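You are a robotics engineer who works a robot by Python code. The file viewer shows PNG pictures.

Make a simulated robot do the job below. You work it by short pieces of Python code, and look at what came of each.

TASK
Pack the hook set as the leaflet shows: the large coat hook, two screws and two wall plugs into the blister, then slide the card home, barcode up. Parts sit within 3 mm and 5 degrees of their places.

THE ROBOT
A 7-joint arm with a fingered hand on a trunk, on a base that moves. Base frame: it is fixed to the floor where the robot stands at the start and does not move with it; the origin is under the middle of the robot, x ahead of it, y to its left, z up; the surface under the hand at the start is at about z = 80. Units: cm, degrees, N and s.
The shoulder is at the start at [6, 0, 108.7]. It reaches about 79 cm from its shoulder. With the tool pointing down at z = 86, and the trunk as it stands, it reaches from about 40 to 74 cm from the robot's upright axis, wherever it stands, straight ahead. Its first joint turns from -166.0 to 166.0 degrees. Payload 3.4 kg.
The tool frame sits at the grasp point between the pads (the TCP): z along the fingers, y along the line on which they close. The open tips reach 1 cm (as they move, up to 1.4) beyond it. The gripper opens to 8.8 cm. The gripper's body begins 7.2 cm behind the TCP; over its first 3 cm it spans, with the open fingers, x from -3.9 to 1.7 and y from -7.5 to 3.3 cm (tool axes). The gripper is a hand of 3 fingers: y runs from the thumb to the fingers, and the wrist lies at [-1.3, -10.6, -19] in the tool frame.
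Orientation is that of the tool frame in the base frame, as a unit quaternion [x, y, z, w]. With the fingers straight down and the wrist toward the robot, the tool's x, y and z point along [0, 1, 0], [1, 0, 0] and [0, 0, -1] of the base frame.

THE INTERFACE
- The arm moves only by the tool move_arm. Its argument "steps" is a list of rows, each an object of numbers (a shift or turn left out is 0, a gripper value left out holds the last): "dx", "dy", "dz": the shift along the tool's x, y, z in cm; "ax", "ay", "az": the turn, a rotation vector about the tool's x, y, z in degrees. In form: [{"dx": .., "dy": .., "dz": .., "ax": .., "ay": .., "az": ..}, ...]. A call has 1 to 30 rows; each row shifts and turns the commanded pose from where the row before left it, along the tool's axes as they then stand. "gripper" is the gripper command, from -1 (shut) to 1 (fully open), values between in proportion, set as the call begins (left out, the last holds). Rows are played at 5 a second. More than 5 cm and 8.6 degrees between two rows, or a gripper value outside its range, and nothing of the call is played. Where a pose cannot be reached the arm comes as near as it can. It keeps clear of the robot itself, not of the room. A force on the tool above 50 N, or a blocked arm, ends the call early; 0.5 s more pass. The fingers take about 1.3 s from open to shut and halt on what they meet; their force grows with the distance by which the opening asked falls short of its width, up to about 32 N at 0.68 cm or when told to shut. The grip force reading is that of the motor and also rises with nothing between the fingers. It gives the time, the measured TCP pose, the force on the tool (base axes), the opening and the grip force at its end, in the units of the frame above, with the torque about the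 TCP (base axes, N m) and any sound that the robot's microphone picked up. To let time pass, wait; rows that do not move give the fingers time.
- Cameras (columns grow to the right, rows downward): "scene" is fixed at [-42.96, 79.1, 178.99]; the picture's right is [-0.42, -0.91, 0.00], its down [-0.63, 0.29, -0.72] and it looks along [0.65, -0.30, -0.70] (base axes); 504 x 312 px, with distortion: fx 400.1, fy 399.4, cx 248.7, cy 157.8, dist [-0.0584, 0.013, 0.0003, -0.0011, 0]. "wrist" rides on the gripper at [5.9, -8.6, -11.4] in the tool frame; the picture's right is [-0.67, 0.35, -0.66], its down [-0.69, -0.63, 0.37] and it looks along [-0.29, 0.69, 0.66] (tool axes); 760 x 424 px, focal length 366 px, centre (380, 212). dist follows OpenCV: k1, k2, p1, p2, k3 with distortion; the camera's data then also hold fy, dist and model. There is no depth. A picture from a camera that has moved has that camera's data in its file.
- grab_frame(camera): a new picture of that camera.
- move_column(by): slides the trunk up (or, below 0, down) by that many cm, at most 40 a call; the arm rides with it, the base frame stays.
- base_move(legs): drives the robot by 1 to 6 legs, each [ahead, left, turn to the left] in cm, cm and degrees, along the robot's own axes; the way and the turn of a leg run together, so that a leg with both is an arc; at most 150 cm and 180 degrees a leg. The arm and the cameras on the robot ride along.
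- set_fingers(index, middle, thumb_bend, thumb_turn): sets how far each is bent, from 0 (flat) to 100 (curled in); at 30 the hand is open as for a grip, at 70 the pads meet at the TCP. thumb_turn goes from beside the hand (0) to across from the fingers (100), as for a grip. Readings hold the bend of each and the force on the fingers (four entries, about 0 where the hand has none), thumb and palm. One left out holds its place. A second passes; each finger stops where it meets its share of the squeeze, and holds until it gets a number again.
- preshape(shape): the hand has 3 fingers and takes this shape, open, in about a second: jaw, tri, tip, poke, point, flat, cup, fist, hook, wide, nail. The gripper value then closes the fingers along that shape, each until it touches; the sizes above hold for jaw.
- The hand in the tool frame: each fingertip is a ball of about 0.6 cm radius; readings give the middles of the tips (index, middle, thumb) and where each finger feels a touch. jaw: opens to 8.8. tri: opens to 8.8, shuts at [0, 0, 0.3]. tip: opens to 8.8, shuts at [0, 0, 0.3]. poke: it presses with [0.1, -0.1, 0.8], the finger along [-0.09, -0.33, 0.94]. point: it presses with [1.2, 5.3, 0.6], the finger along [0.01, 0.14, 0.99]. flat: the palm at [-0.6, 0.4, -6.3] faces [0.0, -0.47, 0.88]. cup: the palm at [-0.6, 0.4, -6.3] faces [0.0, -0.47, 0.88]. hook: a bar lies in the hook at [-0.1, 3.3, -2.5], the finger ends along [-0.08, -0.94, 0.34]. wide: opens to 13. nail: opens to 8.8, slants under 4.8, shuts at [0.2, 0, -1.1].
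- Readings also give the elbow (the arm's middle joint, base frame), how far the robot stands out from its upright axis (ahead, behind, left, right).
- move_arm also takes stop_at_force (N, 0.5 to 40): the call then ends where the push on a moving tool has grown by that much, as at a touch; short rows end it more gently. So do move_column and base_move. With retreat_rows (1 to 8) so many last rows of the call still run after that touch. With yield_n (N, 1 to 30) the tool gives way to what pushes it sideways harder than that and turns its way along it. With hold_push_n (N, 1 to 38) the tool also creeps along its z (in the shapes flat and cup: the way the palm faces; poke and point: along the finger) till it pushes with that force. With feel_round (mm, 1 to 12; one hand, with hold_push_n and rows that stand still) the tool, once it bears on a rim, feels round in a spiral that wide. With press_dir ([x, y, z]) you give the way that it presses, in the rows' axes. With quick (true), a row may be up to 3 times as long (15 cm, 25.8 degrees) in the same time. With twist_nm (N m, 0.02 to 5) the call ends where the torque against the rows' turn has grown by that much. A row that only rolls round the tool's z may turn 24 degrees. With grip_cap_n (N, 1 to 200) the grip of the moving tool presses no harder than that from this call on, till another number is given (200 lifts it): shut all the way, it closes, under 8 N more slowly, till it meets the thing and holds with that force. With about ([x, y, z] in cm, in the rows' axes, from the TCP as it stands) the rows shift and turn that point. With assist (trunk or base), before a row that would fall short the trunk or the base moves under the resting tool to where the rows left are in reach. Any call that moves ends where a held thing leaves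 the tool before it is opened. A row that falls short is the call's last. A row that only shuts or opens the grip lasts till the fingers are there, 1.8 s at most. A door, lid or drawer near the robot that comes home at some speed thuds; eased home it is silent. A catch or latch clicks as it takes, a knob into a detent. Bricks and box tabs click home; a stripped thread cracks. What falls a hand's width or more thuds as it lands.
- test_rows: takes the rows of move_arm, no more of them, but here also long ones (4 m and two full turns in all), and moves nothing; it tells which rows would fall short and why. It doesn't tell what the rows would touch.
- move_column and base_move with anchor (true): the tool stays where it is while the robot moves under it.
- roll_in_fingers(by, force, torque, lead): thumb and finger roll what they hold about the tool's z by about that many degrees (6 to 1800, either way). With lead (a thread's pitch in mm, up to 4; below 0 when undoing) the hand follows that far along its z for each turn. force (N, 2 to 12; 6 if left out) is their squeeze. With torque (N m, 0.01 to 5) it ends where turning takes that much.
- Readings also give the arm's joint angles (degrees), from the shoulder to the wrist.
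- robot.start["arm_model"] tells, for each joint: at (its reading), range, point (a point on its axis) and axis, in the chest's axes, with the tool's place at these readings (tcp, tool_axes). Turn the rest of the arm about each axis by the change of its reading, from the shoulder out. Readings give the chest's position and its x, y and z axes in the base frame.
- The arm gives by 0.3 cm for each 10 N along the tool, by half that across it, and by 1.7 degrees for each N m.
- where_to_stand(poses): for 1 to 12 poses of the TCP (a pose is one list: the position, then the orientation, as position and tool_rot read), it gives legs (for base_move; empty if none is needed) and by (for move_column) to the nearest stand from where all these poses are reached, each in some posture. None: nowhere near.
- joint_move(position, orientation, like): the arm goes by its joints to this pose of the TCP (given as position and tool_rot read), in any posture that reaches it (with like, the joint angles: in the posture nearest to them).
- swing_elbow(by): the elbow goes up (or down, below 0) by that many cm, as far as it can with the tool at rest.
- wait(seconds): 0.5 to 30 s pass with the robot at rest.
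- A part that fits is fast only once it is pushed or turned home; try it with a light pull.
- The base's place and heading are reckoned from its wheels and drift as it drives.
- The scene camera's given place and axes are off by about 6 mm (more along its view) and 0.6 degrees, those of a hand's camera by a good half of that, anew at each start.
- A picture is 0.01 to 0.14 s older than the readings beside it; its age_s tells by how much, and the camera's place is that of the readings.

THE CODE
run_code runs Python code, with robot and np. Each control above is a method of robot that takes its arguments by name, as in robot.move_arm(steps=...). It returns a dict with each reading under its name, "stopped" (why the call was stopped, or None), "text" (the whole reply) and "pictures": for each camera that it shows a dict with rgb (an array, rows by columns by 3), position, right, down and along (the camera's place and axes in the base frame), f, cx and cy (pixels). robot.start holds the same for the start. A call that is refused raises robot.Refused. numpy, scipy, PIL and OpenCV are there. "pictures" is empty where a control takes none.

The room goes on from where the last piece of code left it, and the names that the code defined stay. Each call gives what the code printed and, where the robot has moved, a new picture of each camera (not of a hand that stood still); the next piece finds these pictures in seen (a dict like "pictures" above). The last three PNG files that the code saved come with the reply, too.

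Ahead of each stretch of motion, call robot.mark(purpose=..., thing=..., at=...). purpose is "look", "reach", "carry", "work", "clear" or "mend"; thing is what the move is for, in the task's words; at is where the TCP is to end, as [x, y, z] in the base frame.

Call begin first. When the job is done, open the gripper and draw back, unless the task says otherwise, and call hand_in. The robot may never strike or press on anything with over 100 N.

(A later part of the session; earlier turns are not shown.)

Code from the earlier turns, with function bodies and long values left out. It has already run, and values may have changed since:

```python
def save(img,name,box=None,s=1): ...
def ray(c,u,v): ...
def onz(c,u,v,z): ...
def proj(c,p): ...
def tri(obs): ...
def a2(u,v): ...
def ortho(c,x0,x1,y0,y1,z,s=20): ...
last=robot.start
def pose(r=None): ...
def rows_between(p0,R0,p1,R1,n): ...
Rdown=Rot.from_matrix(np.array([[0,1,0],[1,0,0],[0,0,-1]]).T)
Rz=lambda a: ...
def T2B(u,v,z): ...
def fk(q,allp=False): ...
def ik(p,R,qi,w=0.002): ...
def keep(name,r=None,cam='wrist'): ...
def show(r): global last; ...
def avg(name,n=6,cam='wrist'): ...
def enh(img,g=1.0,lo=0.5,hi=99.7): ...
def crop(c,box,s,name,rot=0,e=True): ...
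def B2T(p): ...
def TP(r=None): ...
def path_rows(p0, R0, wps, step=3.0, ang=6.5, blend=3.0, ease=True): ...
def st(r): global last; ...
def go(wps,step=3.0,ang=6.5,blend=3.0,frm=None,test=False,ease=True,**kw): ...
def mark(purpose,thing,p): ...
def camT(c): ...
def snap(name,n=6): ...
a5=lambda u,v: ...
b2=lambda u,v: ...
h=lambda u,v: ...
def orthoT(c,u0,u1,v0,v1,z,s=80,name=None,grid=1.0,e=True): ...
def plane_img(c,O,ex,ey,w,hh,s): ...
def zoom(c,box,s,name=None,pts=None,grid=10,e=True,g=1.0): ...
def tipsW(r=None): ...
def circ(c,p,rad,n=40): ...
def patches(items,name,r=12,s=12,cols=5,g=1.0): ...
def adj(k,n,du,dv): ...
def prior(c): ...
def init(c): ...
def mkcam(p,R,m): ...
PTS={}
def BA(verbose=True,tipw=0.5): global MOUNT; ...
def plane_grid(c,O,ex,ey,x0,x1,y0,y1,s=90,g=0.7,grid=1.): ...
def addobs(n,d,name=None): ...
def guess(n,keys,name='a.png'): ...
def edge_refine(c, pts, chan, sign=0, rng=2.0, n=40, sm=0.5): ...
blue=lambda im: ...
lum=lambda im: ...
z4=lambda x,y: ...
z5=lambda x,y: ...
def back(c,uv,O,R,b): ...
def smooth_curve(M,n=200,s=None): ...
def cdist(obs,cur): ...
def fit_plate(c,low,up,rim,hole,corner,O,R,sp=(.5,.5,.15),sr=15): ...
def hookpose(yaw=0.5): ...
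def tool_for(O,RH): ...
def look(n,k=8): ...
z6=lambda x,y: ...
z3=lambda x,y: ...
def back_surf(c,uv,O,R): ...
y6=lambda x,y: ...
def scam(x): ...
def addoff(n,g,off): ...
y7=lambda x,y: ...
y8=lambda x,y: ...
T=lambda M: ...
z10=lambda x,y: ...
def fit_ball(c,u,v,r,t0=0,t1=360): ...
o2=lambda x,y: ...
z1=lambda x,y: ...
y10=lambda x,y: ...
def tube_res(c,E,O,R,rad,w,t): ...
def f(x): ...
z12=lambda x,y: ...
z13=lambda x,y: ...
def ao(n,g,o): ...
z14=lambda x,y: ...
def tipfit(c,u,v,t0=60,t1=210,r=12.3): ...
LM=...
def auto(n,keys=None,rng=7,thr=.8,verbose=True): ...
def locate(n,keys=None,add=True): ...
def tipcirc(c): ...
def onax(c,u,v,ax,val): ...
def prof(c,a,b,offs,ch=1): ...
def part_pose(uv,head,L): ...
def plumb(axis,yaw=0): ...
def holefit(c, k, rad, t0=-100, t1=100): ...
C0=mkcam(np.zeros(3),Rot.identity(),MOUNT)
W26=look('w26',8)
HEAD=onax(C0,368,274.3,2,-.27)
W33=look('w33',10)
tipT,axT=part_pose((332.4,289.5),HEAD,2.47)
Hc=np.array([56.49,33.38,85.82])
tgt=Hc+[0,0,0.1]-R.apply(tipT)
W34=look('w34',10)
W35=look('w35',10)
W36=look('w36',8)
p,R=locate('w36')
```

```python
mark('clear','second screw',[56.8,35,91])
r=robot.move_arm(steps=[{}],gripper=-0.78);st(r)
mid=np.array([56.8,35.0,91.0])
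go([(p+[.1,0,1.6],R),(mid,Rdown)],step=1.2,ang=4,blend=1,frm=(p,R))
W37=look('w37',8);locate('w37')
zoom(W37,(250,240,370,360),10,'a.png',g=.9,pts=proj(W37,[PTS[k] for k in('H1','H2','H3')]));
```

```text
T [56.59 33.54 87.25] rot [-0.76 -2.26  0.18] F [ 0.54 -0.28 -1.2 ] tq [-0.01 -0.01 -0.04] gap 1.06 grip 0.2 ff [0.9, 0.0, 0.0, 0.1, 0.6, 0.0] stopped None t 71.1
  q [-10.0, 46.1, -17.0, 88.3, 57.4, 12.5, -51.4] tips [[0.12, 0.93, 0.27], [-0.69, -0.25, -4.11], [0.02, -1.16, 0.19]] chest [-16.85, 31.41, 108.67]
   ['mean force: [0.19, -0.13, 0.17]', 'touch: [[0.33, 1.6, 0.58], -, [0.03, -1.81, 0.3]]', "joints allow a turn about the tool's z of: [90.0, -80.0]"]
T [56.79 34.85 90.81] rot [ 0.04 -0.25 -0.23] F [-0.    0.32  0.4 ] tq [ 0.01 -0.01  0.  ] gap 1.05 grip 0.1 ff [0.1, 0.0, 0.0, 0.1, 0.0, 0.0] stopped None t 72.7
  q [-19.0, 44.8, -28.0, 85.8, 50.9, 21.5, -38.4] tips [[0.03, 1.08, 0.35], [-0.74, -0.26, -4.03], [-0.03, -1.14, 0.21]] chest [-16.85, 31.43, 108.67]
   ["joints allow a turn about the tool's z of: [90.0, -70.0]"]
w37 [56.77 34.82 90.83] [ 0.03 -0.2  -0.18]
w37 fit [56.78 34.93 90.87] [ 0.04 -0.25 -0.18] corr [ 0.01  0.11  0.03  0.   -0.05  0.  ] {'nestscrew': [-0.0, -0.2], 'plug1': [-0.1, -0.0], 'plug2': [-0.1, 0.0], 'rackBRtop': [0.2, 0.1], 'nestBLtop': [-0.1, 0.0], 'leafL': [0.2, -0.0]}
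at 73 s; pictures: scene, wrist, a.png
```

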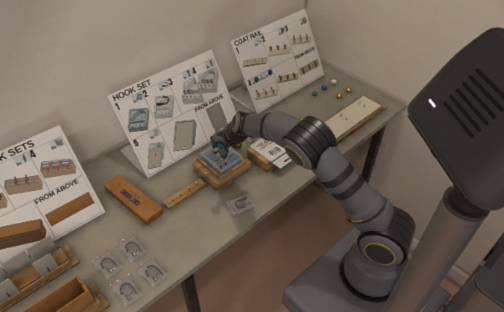

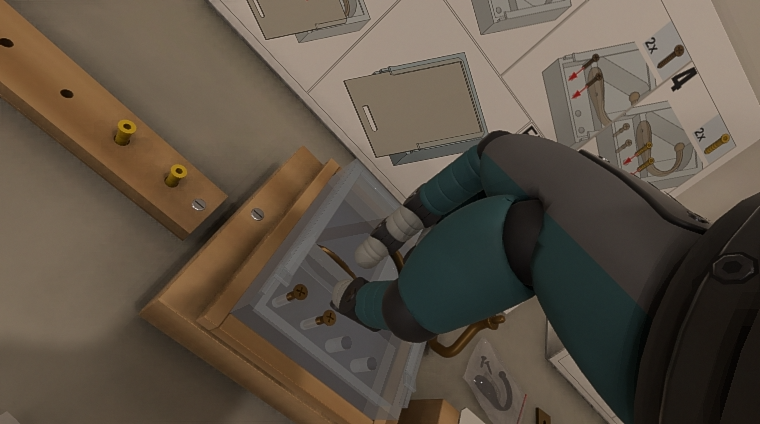

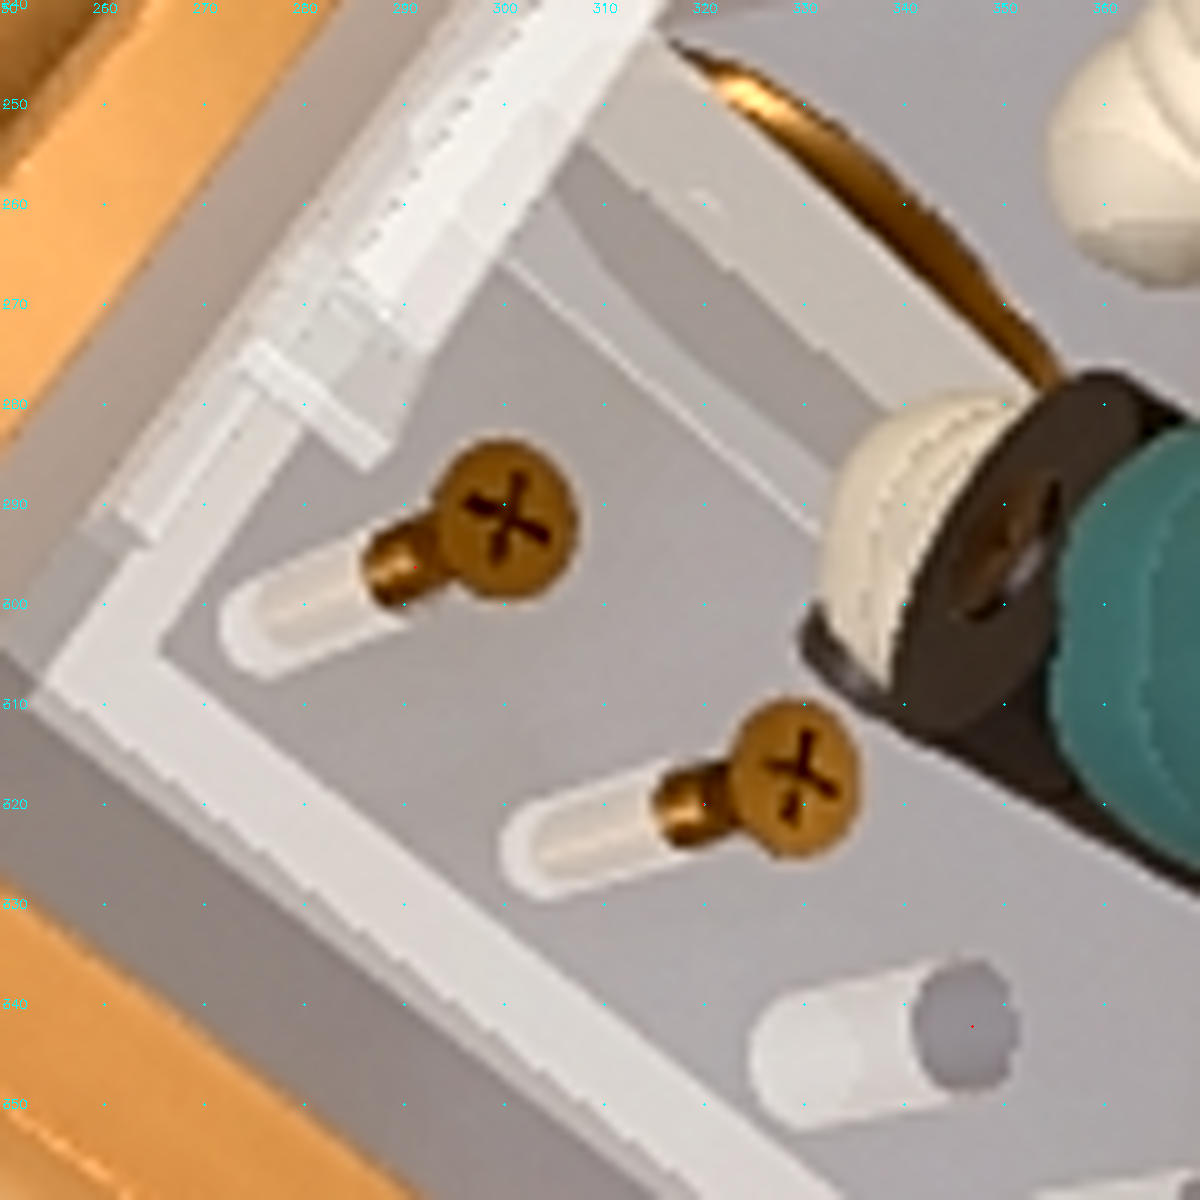

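```python
print(onz(W37,300.3,291.6,86.8),onz(W37,329.4,317.3,86.8),holefit(W37,'H3',.35))
for k in ('screw1','screw2'): LM.pop(k,None)
G=PTS['plug1']+[0,-.08,-.05]
mark('reach','first wall plug',G)
go([([58.5,44,89.5],Rdown),(G+[0,0,2.6],Rdown),(G+[0,0,1.0],Rdown)],step=2.0,blend=2,frm=W37['fit'],gripper=-0.58)
W38=look('w38',8);p,R=locate('w38');print('plug in tool',R.inv().apply(PTS['plug1']-p))
zoom(W38,(300,220,420,340),9,'a.png',g=.7,pts=np.vstack([tipcirc(W38),proj(W38,PTS['plug1'])]));
```

```text
[56.52 35.4  86.8 ] [56.48 33.4  86.8 ] (array([346.08, 342.19]), array([56.55, 31.4 ,  0.35]))
T [59.58 46.82 83.93] rot [-0.03 -0.16 -0.23] F [-0.38 -0.19 -0.3 ] tq [0.02 0.02 0.03] gap 1.55 grip 0.0 ff [0.0, 0.0, 0.0, 0.0, 0.0, 0.0] stopped None t 74.9
  q [-33.4, 63.9, -34.8, 70.2, 49.5, 20.5, -16.5] tips [[0.0, 1.53, 0.44], [-0.74, -0.26, -4.03], [0.02, -1.57, 0.26]] chest [-16.87, 31.53, 108.62]
   ["joints allow a turn about the tool's z of: [50.0, -60.0]"]
w38 [59.57 46.8  83.97] [-0.01 -0.21 -0.14]
w38 fit [59.53 46.73 83.99] [ 0.07 -0.25 -0.14] corr [-0.05 -0.07  0.01  0.07 -0.04  0.  ] {'nestscrew': [0.0, -0.0], 'leafG': [0.1, 0.2], 'leafH': [-0.2, -0.3], 'boxB': [0.0, 0.1]}
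plug in tool [ 0.06 -0.13  1.13]
at 75 s; pictures: scene, wrist, a.png
```

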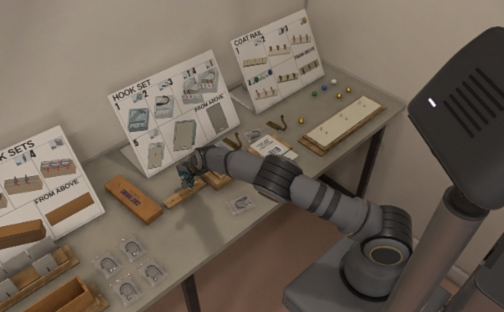

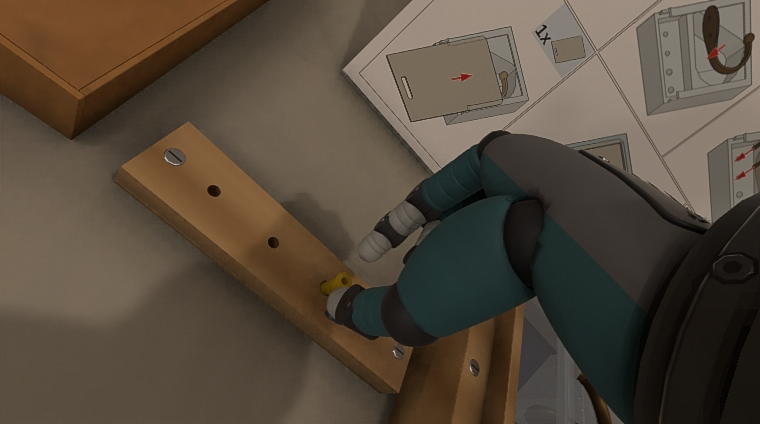

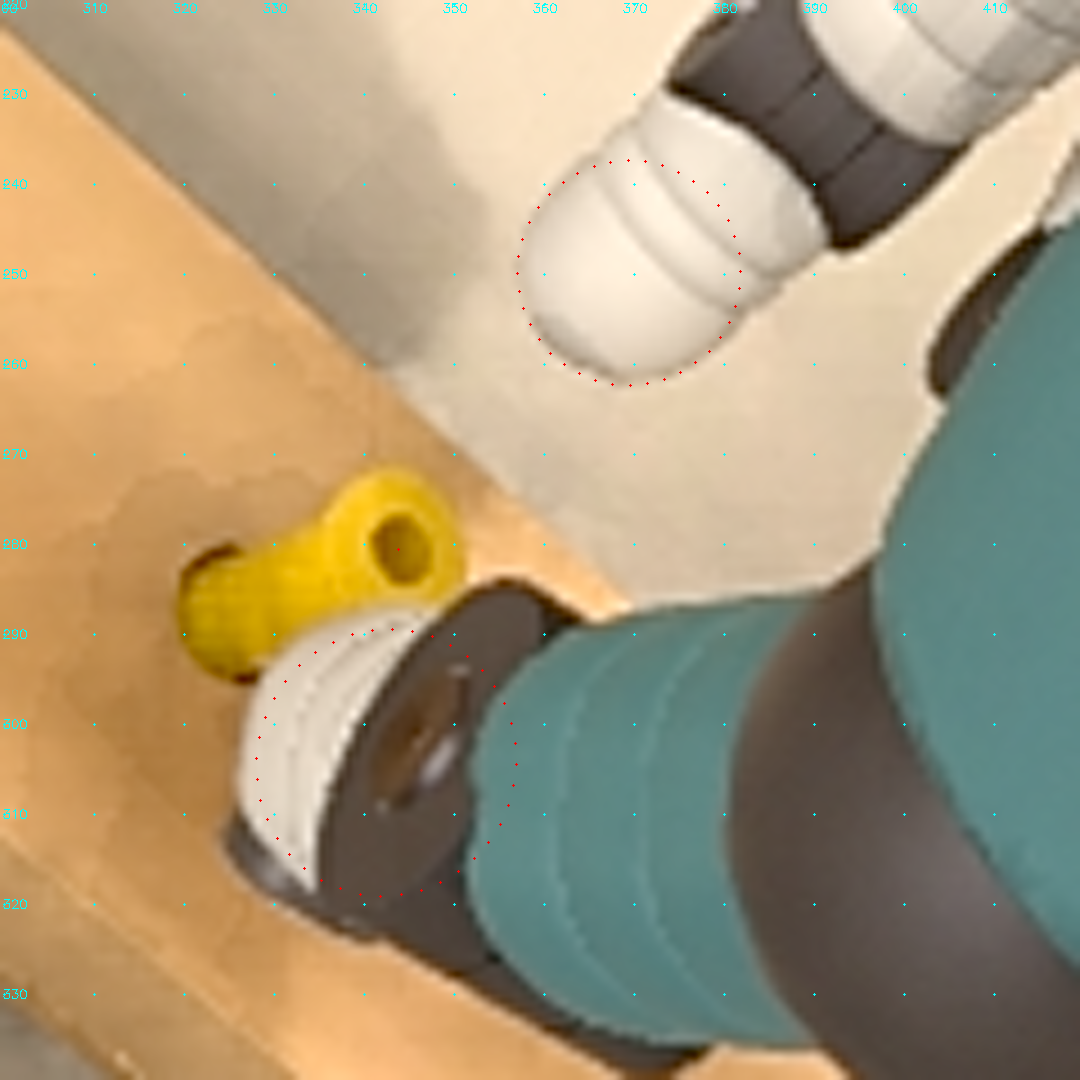

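```python
go([(p+[-.06,-.03,-1.18],R)],step=.45,frm=(p,R))
W39=look('w39',8);p,R=locate('w39');print('plug in tool',R.inv().apply(PTS['plug1']-p))
zoom(W39,(300,220,420,340),9,'a.png',g=.7,pts=np.vstack([tipcirc(W39),proj(W39,PTS['plug1'])]));
```

```text
T [59.45 46.71 82.78] rot [ 0.04 -0.25 -0.23] F [-0.45  0.56  0.4 ] tq [ 0.02 -0.02  0.01] gap 1.55 grip 0.1 ff [0.0, 0.0, 0.0, 0.0, 0.0, 0.0] stopped None t 76.0
  q [-32.7, 65.0, -33.4, 70.1, 49.9, 18.9, -17.1] tips [[0.0, 1.53, 0.44], [-0.74, -0.26, -4.03], [0.02, -1.57, 0.26]] chest [-16.87, 31.53, 108.62]
   ["joints allow a turn about the tool's z of: [50.0, -60.0]"]
w39 [59.43 46.76 82.72] [ 0.1  -0.22 -0.17]
w39 fit [59.39 46.72 82.72] [ 0.09 -0.22 -0.13] corr [-0.04 -0.04  0.   -0.    0.    0.04] {'nestscrew': [0.0, 0.1], 'leafH': [-0.2, -0.1], 'boxB': [0.1, 0.0]}
plug in tool [ 0.08  0.01 -0.13]
at 76 s; pictures: scene, wrist, a.png
```

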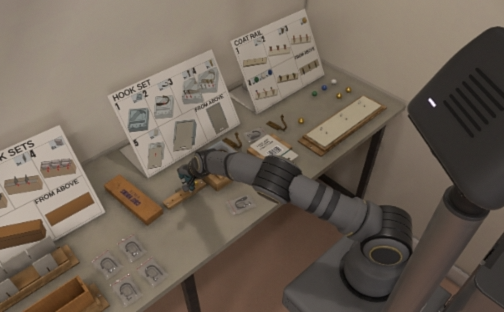

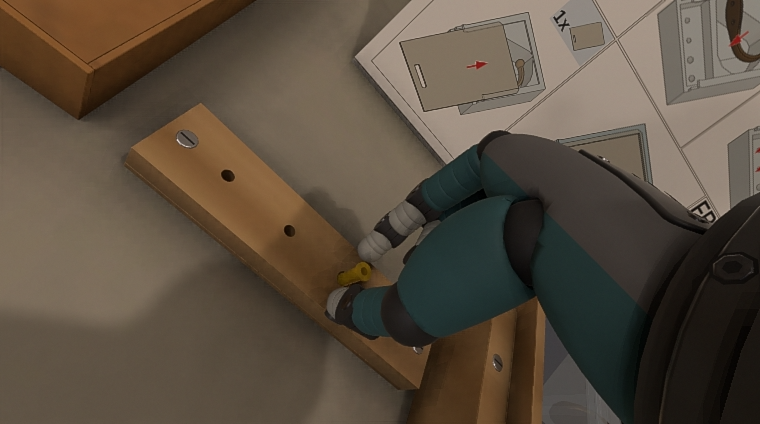

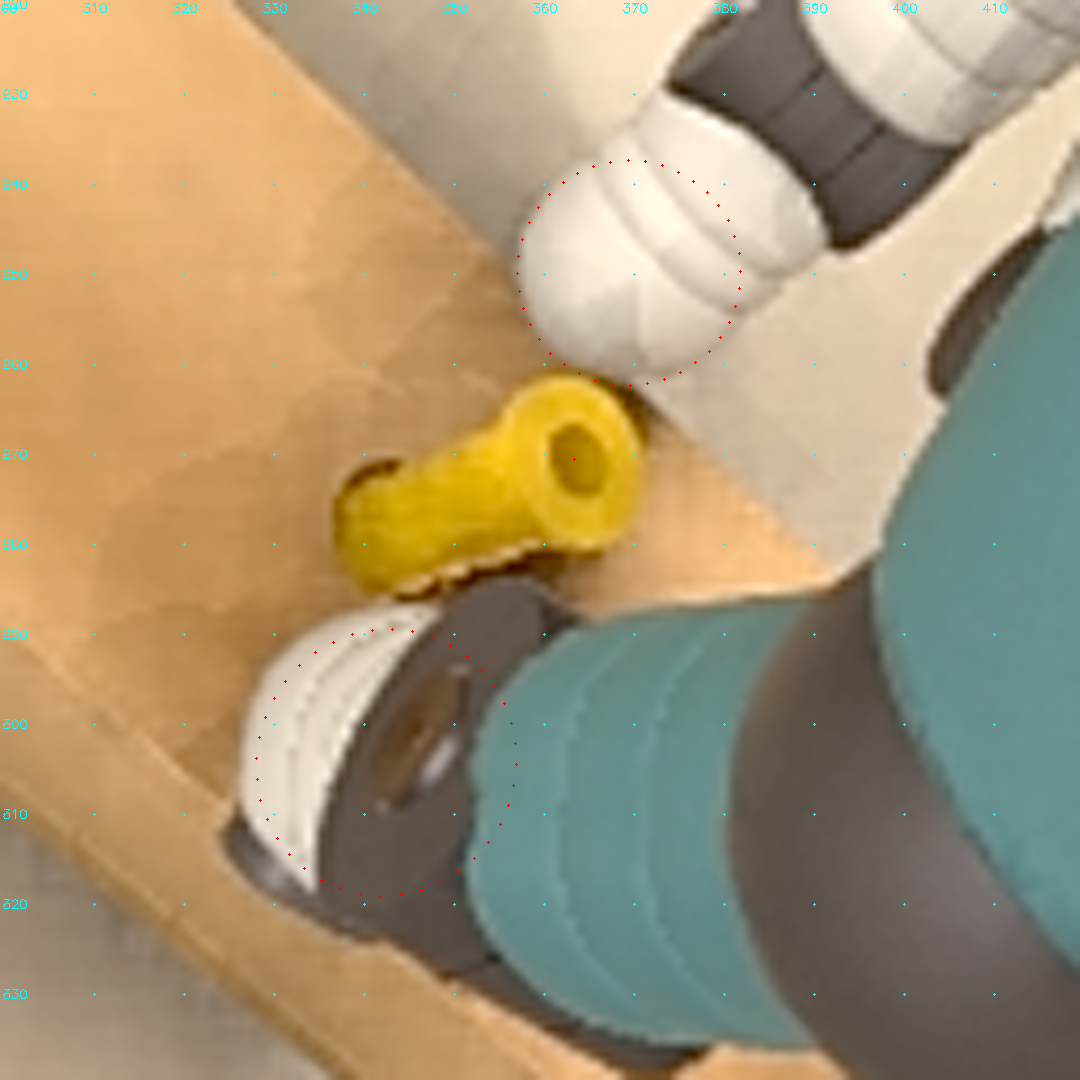

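```python
r=robot.move_arm(steps=[{},{},{}],gripper=-1,grip_cap_n=2);st(r)
W40=look('w40',6);p,R=locate('w40')
zoom(W40,(315,240,395,320),13,'a.png',g=.7,pts=tipcirc(W40));
```

```text
T [59.29 46.71 82.68] rot [ 0.04 -0.25 -0.23] F [ 1.11 -0.15  0.  ] tq [0.   0.   0.01] gap 0.05 grip 2.4 ff [2.6, 0.1, 0.0, 0.0, 2.2, 0.0] stopped None t 77.2
  q [-32.5, 65.0, -33.3, 70.1, 49.9, 18.8, -17.3] tips [[0.12, 0.66, 0.4], [-0.69, -0.24, -4.23], [-0.05, -0.83, 0.22]] chest [-16.87, 31.53, 108.62]
   ['mean force: [-0.05, 0.29, 0.31]', 'touch: [[0.01, 0.28, 0.3], -, [0.06, -0.37, 0.11]]', "joints allow a turn about the tool's z of: [50.0, -60.0]"]
w40 [59.34 46.7  82.66] [ 0.08 -0.22 -0.21]
w40 fit [59.4  46.66 82.65] [ 0.11 -0.24 -0.16] corr [ 0.06 -0.04 -0.01  0.03 -0.02  0.05] {'nestscrew': [0.0, 0.0], 'leafG': [0.0, 0.1], 'leafH': [-0.2, -0.2], 'boxB': [0.1, 0.0]}
at 77 s; pictures: scene, wrist, a.png
```

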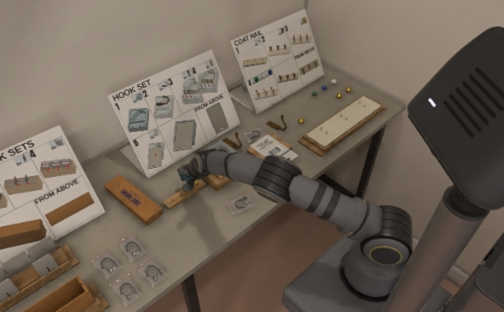

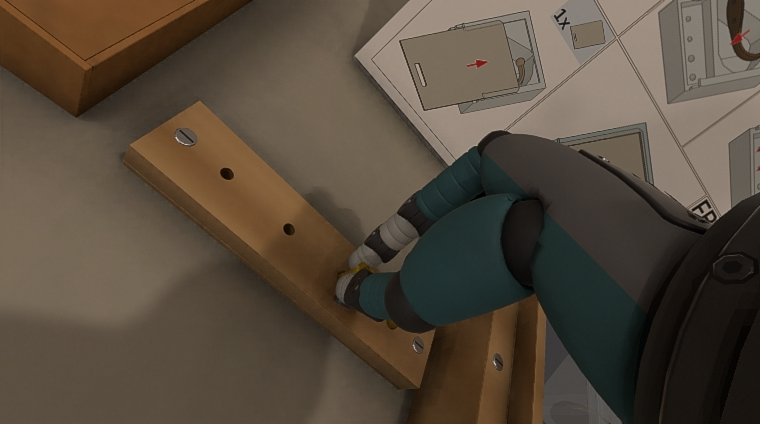

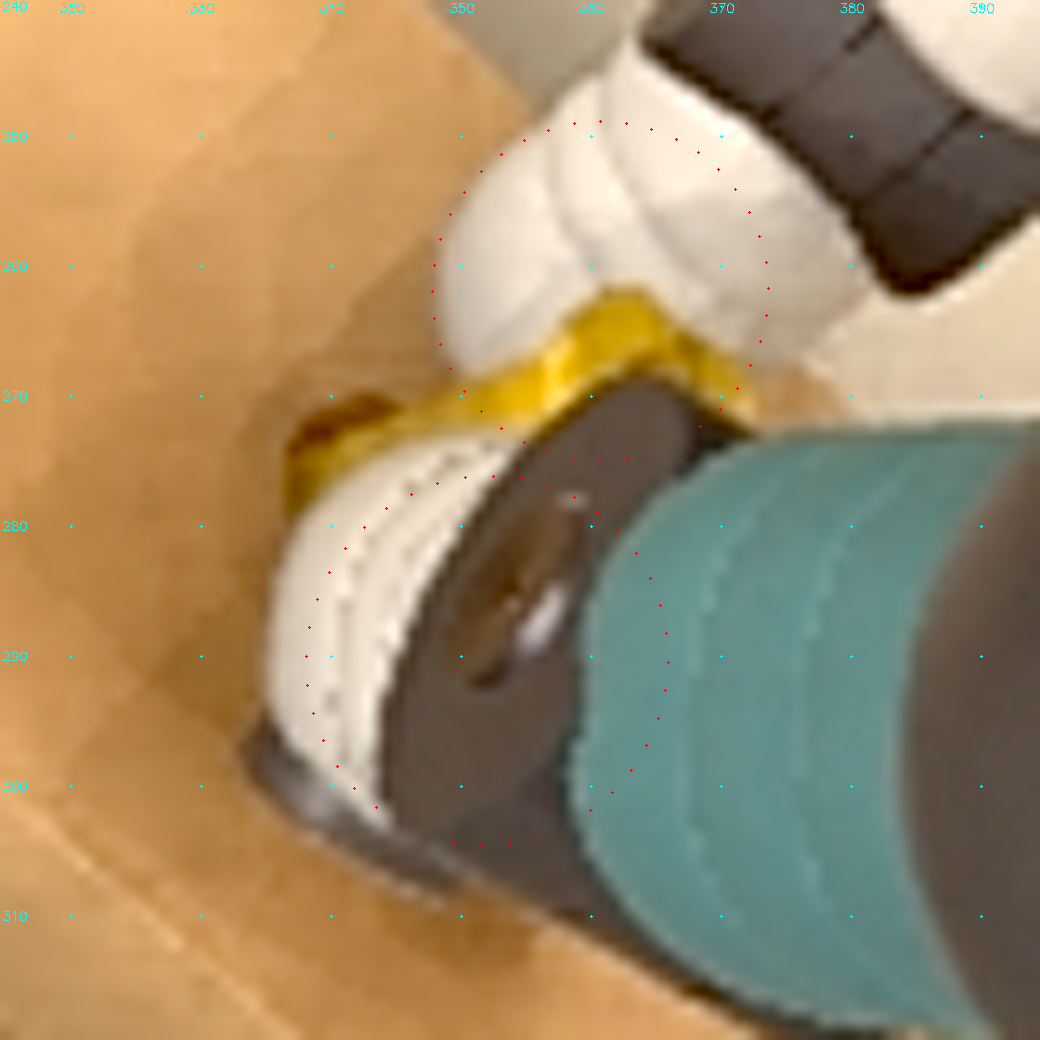

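```python
mark('carry','first wall plug',[56.55,31.4,87.6])
go([(p+[0,.04,2.7],R)],step=.6,frm=(p,R))
W41=look('w41',10);p,R=locate('w41')
zoom(W41,(305,250,385,320),15,'a.png',g=.7,grid=5);
```

```text
T [59.57 46.96 85.54] rot [ 0.04 -0.25 -0.23] F [-0.13  0.25  0.1 ] tq [ 0.02  0.02 -0.01] gap 0.02 grip 2.7 ff [2.3, 0.1, 0.1, 0.1, 2.3, 0.1] stopped None t 79.0
  q [-34.2, 62.0, -35.8, 70.8, 48.1, 21.9, -15.2] tips [[0.11, 0.54, 0.47], [-0.69, -0.24, -4.23], [0.04, -0.89, 0.31]] chest [-16.88, 31.53, 108.62]
   ['touch: [[0.09, 0.2, 0.2], -, [0.11, -0.41, 0.12]]', "joints allow a turn about the tool's z of: [60.0, -60.0]"]
w41 [59.52 46.92 85.57] [ 0.05 -0.29 -0.15]
w41 fit [59.5  46.86 85.54] [ 0.1  -0.31 -0.12] corr [-0.01 -0.06 -0.03  0.05 -0.02  0.02] {'nestscrew': [0.0, -0.0], 'leafG': [0.1, 0.2], 'leafH': [-0.3, -0.2], 'boxB': [0.1, 0.1]}
at 79 s; pictures: scene, wrist, a.png
```

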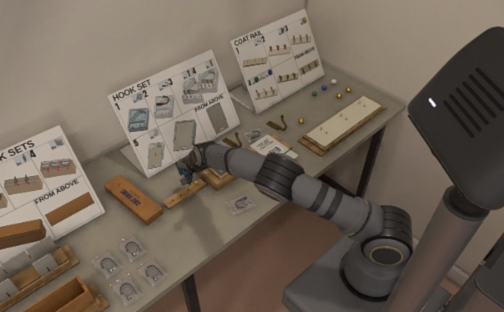

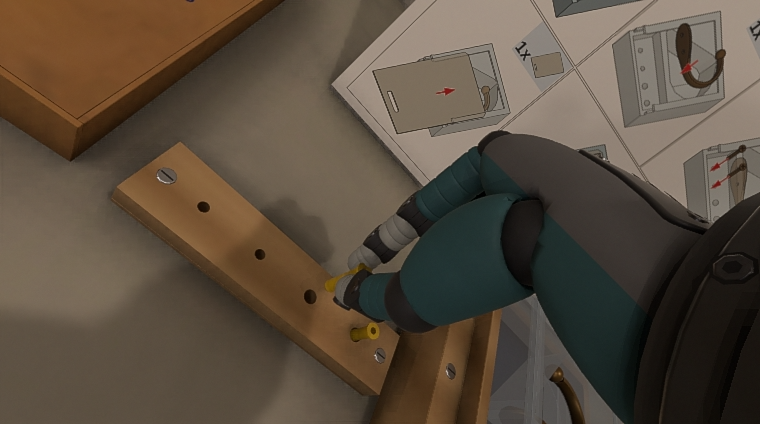

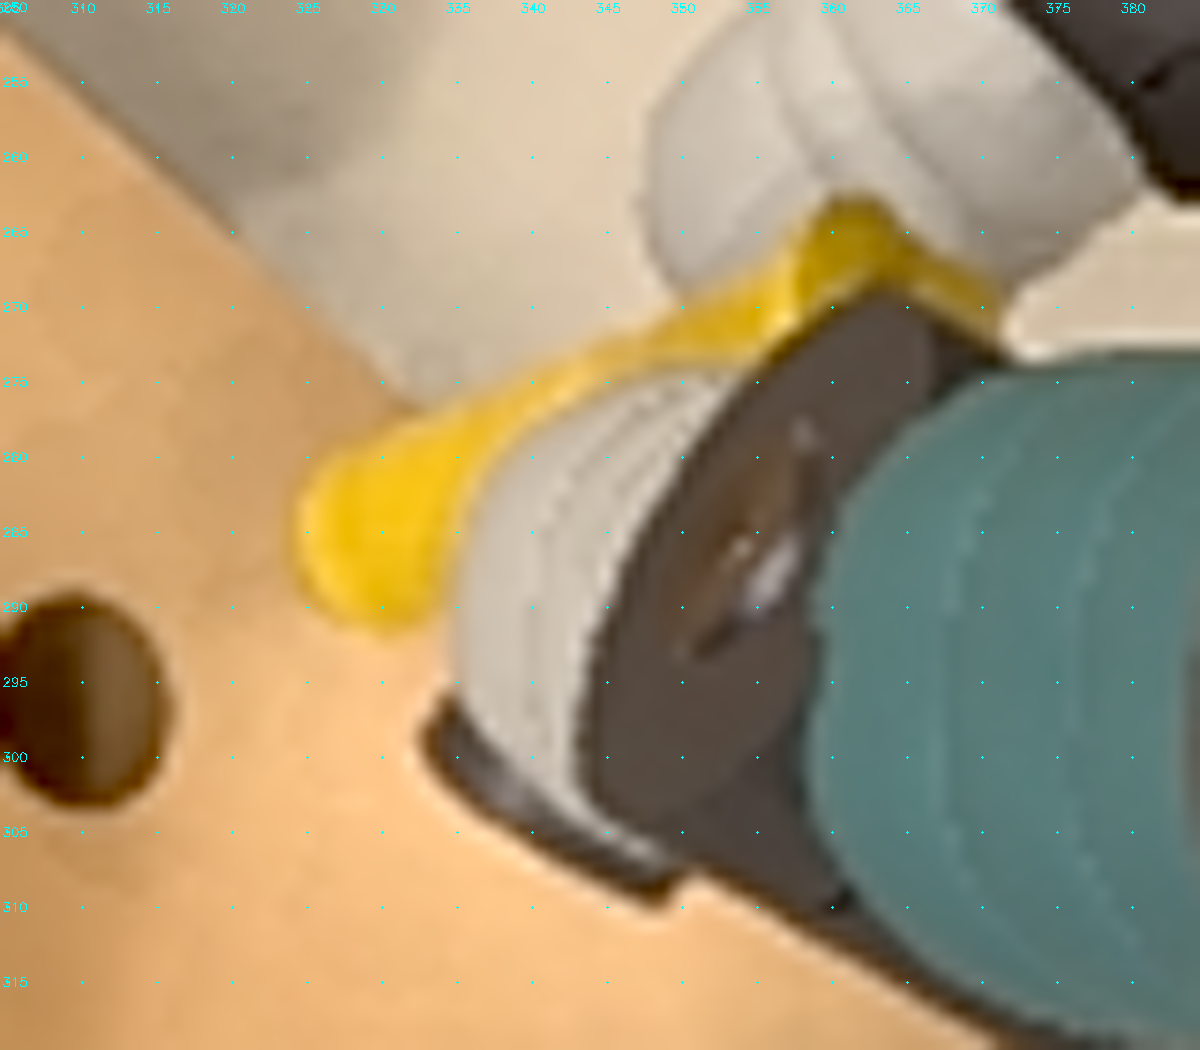

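```python
HEAD=onax(C0,363.4,272.3,2,-.2);tipT,axT=part_pose((328.3,286.2),HEAD,2.5);Rt=plumb(axT);print(HEAD,tipT,axT,np.degrees((Rt*Rdown.inv()).as_rotvec()))
Hc=np.array([56.55,31.4,85.82])
hov=Hc+[-.05,.03,0.75]-Rt.apply(tipT);print(hov)
LM.pop('plug1',None)
go([([59,44.5,91.2],R),([56.7,32.5,91.4],Rt),(hov,Rt)],step=2.2,blend=2.2,frm=(p,R))
W42=look('w42',10);p,R=locate('w42');print('tip',p+R.apply(tipT),'H3',Hc,holefit(W42,'H3',.35))
zoom(W42,(285,245,385,335),12,'a.png',g=.8,pts=np.vstack([proj(C0,tipT),proj(W42,Hc)]),grid=5);
```

```text
[ 0.07 -0.11 -0.2 ] [ 0.08 -0.13  2.3 ] [ 0.   -0.01  1.  ] [-0.17 -0.6   0.  ]
[56.61 31.36 88.87]
T [56.54 31.4  88.54] rot [ 0.04 -0.25 -0.23] F [-0.8   0.47  0.3 ] tq [ 0.02 -0.02 -0.01] gap 0.01 grip 2.1 ff [2.4, 0.0, 0.1, 0.0, 2.5, 0.1] stopped None t 81.8
  q [-11.0, 46.6, -22.9, 85.7, 56.3, 19.8, -48.9] tips [[0.11, 0.54, 0.47], [-0.69, -0.24, -4.23], [0.04, -0.89, 0.31]] chest [-16.94, 31.36, 108.49]
   ['touch: [[0.08, 0.28, 0.15], -, [0.09, -0.35, 0.2]]', "joints allow a turn about the tool's z of: [90.0, -70.0]"]
w42 [56.55 31.34 88.62] [ 0.06 -0.23 -0.13]
w42 fit [56.58 31.28 88.61] [ 0.   -0.22 -0.07] corr [ 0.02 -0.05 -0.   -0.05  0.    0.05] {'nestscrew': [-0.1, 0.1], 'rackscrewR': [-0.1, -0.0], 'plug2': [0.0, -0.0], 'rackBRtop': [0.5, 0.2], 'nestBLtop': [-0.0, -0.2], 'leafL': [-0.2, 0.0]}
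tip [56.45 31.37 86.31] H3 [56.55 31.4  85.82] (array([322.94, 286.85]), array([56.55, 31.38,  0.34]))
at 82 s; pictures: scene, wrist, a.png
```

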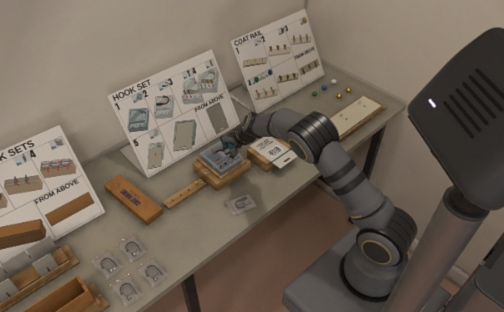

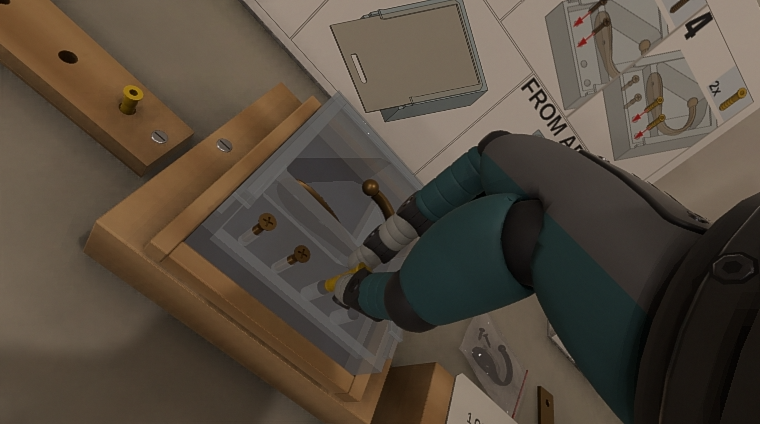

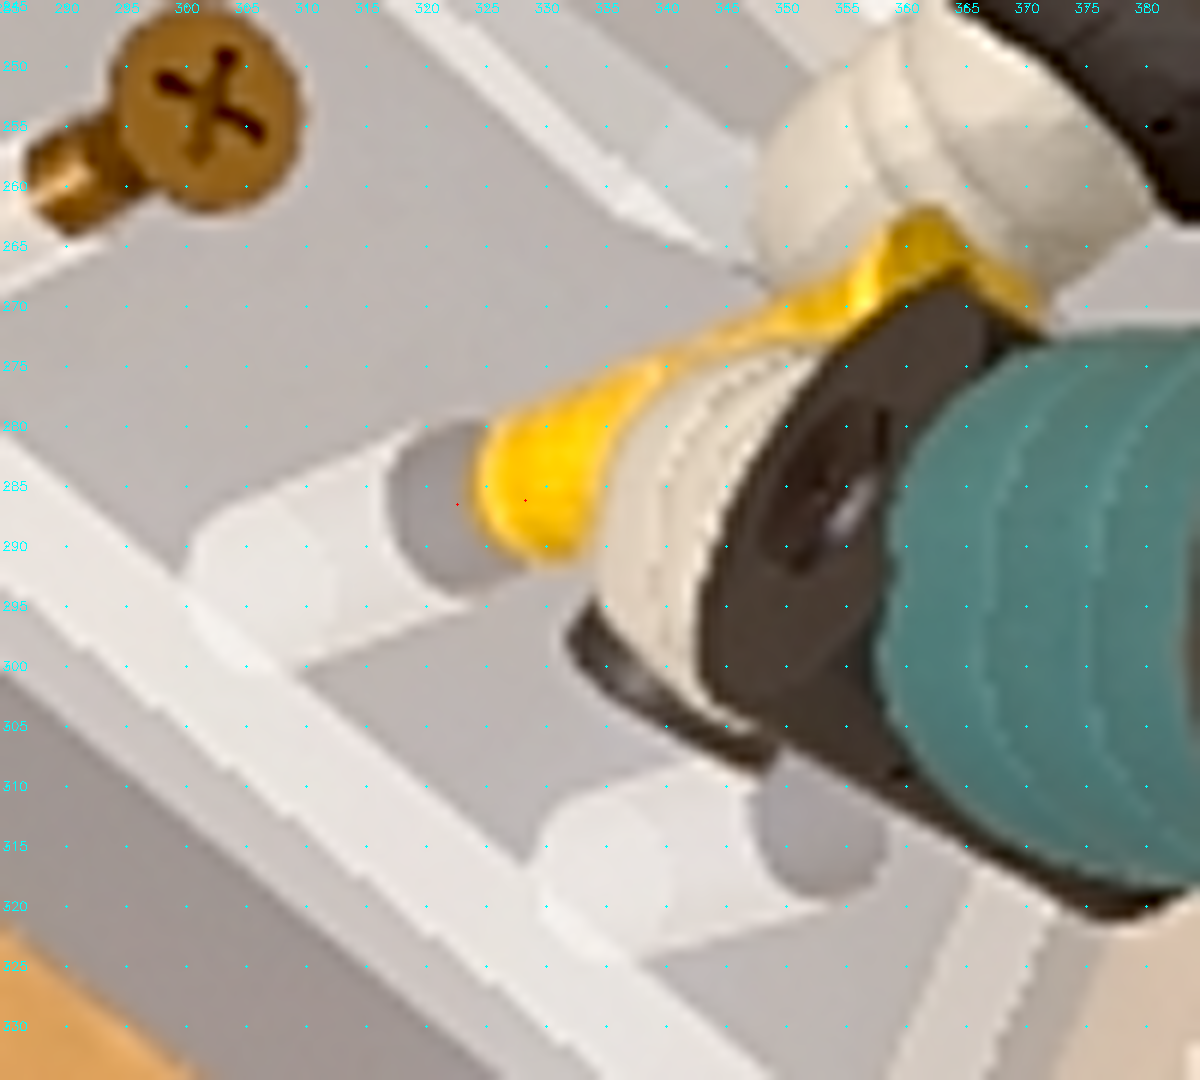

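```python
tipT,axT=part_pose((328.3,285.6),HEAD,2.5);Hc=np.array([56.55,31.38,85.82])
tgt=Hc+[0,0,0.1]-R.apply(tipT)
go([(tgt,R)],step=.2,frm=(p,R),stop_at_force=3)
W43=look('w43',10);p,R=locate('w43');print('tip',p+R.apply(tipT),'H3',Hc)
zoom(W43,(300,255,380,330),14,'a.png',g=.9,pts=np.vstack([proj(C0,tipT),proj(W43,Hc)]),grid=5);
```

```text
T [56.57 31.31 88.45] rot [ 0.04 -0.25 -0.23] F [ 0.13 -0.25  0.3 ] tq [ 0.03  0.01 -0.04] gap 0.01 grip 2.5 ff [2.5, 0.1, 0.0, 0.0, 2.5, 0.1] stopped None t 82.7
  q [-10.5, 46.9, -22.4, 85.6, 56.6, 19.5, -49.4] tips [[0.11, 0.54, 0.47], [-0.69, -0.24, -4.23], [0.04, -0.89, 0.31]] chest [-16.94, 31.36, 108.49]
   ['touch: [[0.11, 0.21, 0.26], -, [0.13, -0.37, 0.18]]', "joints allow a turn about the tool's z of: [90.0, -70.0]"]
w43 [56.56 31.34 88.37] [ 0.07 -0.24 -0.19]
w43 fit [56.58 31.23 88.35] [-0.01 -0.23 -0.14] corr [ 0.02 -0.1  -0.02 -0.08  0.01  0.05] {'nestscrew': [-0.1, 0.0], 'rackscrewR': [-0.1, -0.0], 'plug2': [-0.0, 0.1], 'rackBRtop': [0.6, 0.1], 'nestBLtop': [0.1, -0.2], 'leafL': [-0.2, 0.0]}
tip [56.48 31.33 86.05] H3 [56.55 31.38 85.82]
at 83 s; pictures: scene, wrist, a.png
```

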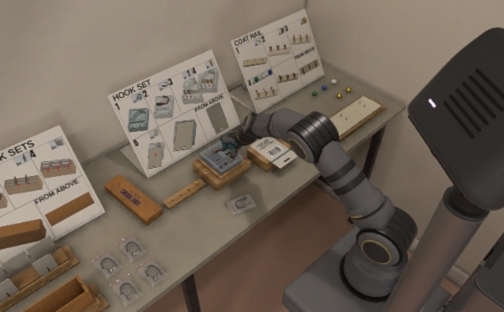

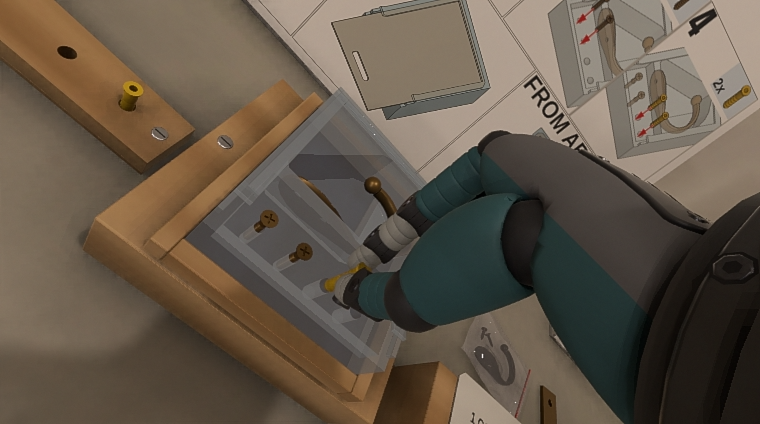

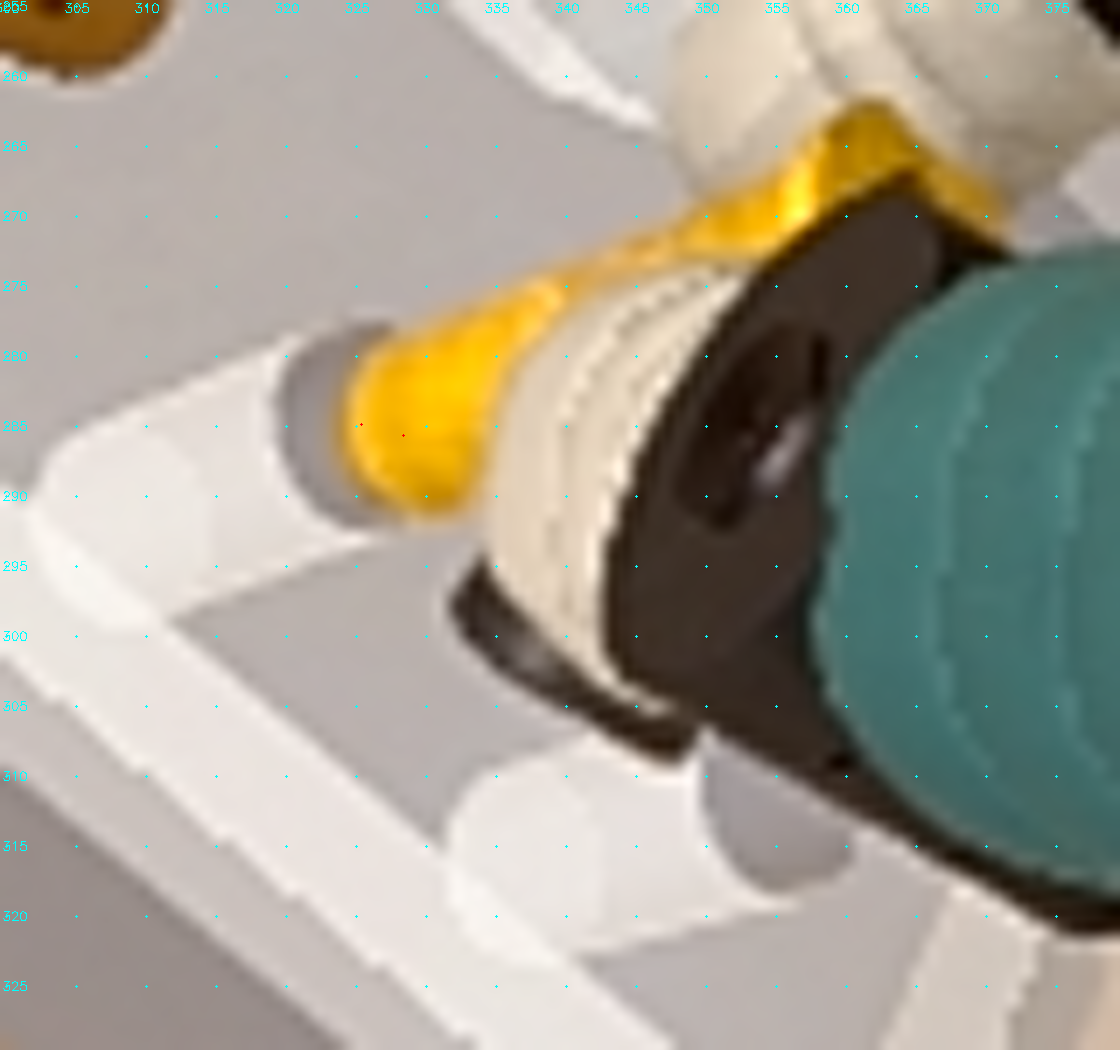

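```python
go([(p+[.05,.05,-.05],R),(p+[.05,.05,-.33],R)],step=.13,blend=.02,frm=(p,R),stop_at_force=3)
W44=look('w44',10);p,R=locate('w44');print('tip',p+R.apply(tipT),'H3',Hc)
zoom(W44,(300,255,380,330),14,'a.png',g=.9,pts=np.vstack([proj(C0,tipT),proj(W44,Hc)]),grid=5);
```

```text
T [56.52 31.45 88.14] rot [ 0.04 -0.25 -0.23] F [ 0.1  -0.35 -0.3 ] tq [ 0.    0.01 -0.01] gap 0.01 grip 1.8 ff [2.5, 0.0, 0.1, 0.1, 2.5, 0.0] stopped None t 83.9
  q [-10.4, 47.4, -22.1, 85.2, 56.7, 19.3, -49.3] tips [[0.11, 0.54, 0.47], [-0.69, -0.24, -4.23], [0.04, -0.89, 0.31]] chest [-16.94, 31.36, 108.49]
   ['touch: [[0.07, 0.17, 0.26], -, [0.09, -0.42, 0.23]]', "joints allow a turn about the tool's z of: [90.0, -70.0]"]
w44 [56.61 31.39 88.07] [ 0.09 -0.24 -0.2 ]
w44 fit [56.7  31.36 88.07] [-0.02 -0.26 -0.13] corr [ 0.09 -0.03  0.   -0.11 -0.02  0.07] {'nestscrew': [-0.1, -0.1], 'rackscrewR': [0.0, 0.0], 'plug2': [-0.0, 0.0], 'rackBRtop': [0.7, 0.2], 'nestBLtop': [-0.1, -0.4], 'leafL': [-0.1, 0.0]}
tip [56.6  31.46 85.77] H3 [56.55 31.38 85.82]
at 84 s; pictures: scene, wrist, a.png
```

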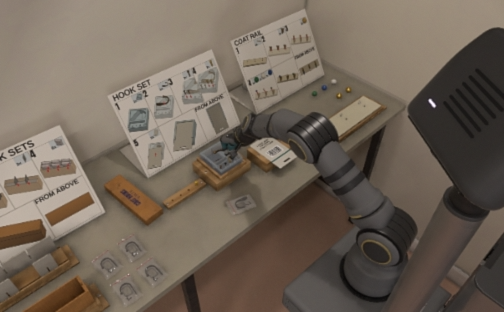

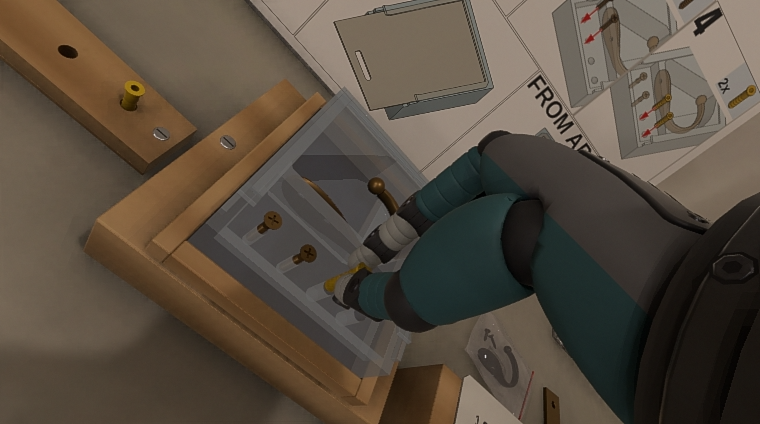

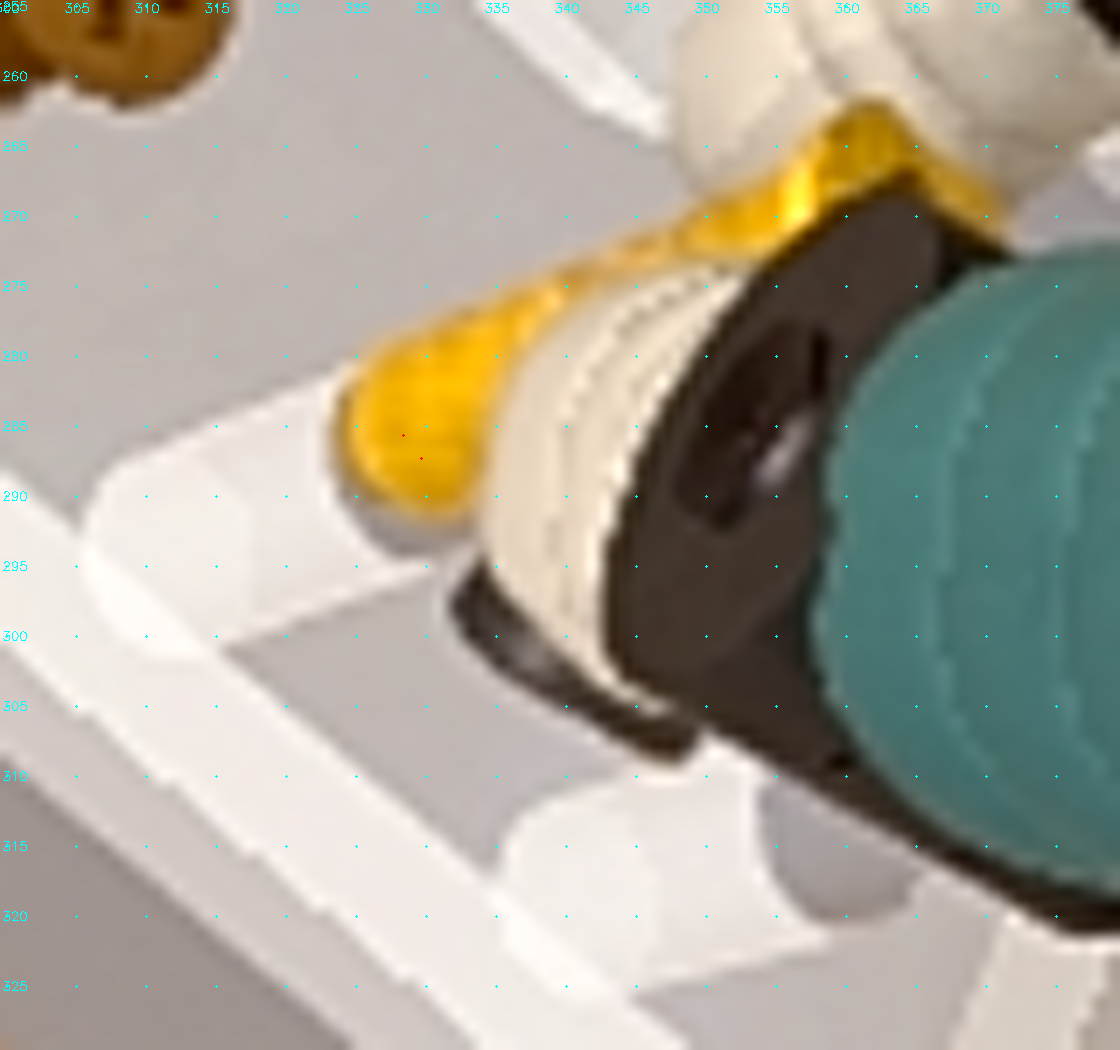

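```python
W45=look('W45');locate('W45',add=False)
Hc=np.array([56.55,31.38,85.82])
t=np.linspace(0,2*np.pi,20)
pts=proj(W45,Hc+.35*np.c_[np.cos(t),np.sin(t),0*t])
zoom(W45,(290,200,410,320),7,'a.png',pts=pts)
save(W45['rgb'],'b.png')
print(last['text'])
```

```text
W45 [56.61 31.39 88.07] [ 0.09 -0.24 -0.2 ]
W45 fit [56.7  31.36 88.07] [-0.01 -0.26 -0.12] corr [ 0.09 -0.04  0.   -0.1  -0.02  0.08] {'nestscrew': [-0.1, -0.0], 'rackscrewR': [0.0, 0.0], 'plug2': [-0.0, 0.0], 'rackBRtop': [0.7, 0.2], 'nestBLtop': [-0.1, -0.5], 'leafL': [-0.1, 0.0]}
clock: 83.9
position: [44.2, 47.22, 88.14]
tool_rot: [0.591, 0.807, 0.002, 0.001]
wrist_force: [0.2, -0.3, -0.3]
torque: [0.0, 0.01, -0.01]
finger_gap: 0.01
grasp_force: 1.8
shape: tip
bend: [67.0, 95.0, 68.0, 100.0]
finger forces: [2.5, 0.0, 0.1, 0.1, 2.5, 0.0]
fingertips: [[0.11, 0.54, 0.47], [-0.69, -0.24, -4.23], [0.04, -0.89, 0.31]]
touch: [[0.07, 0.17, 0.26], -, [0.09, -0.42, 0.23]]
joint angles: [-10.4, 47.4, -22.1, 85.2, 56.7, 19.3, -49.3]
elbow: [8.45, 41.8, 123.62]
joints allow a turn about the tool's z of: [90.0, -70.0]
trunk travel left (down, up): [-56.0, 3.0]
robot x, y, heading: [-16.83, 31.56, 17.0]
stands out: [66.7, 26.4, 27.4, 25.5]
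chest position: [-16.94, 31.36, 108.49]
chest axes: [[0.9549, 0.297, -0.0001], [-0.297, 0.9549, -0.0005], [-0.0001, 0.0005, 1.0]]
at 84 s; pictures: a.png, b.png
```

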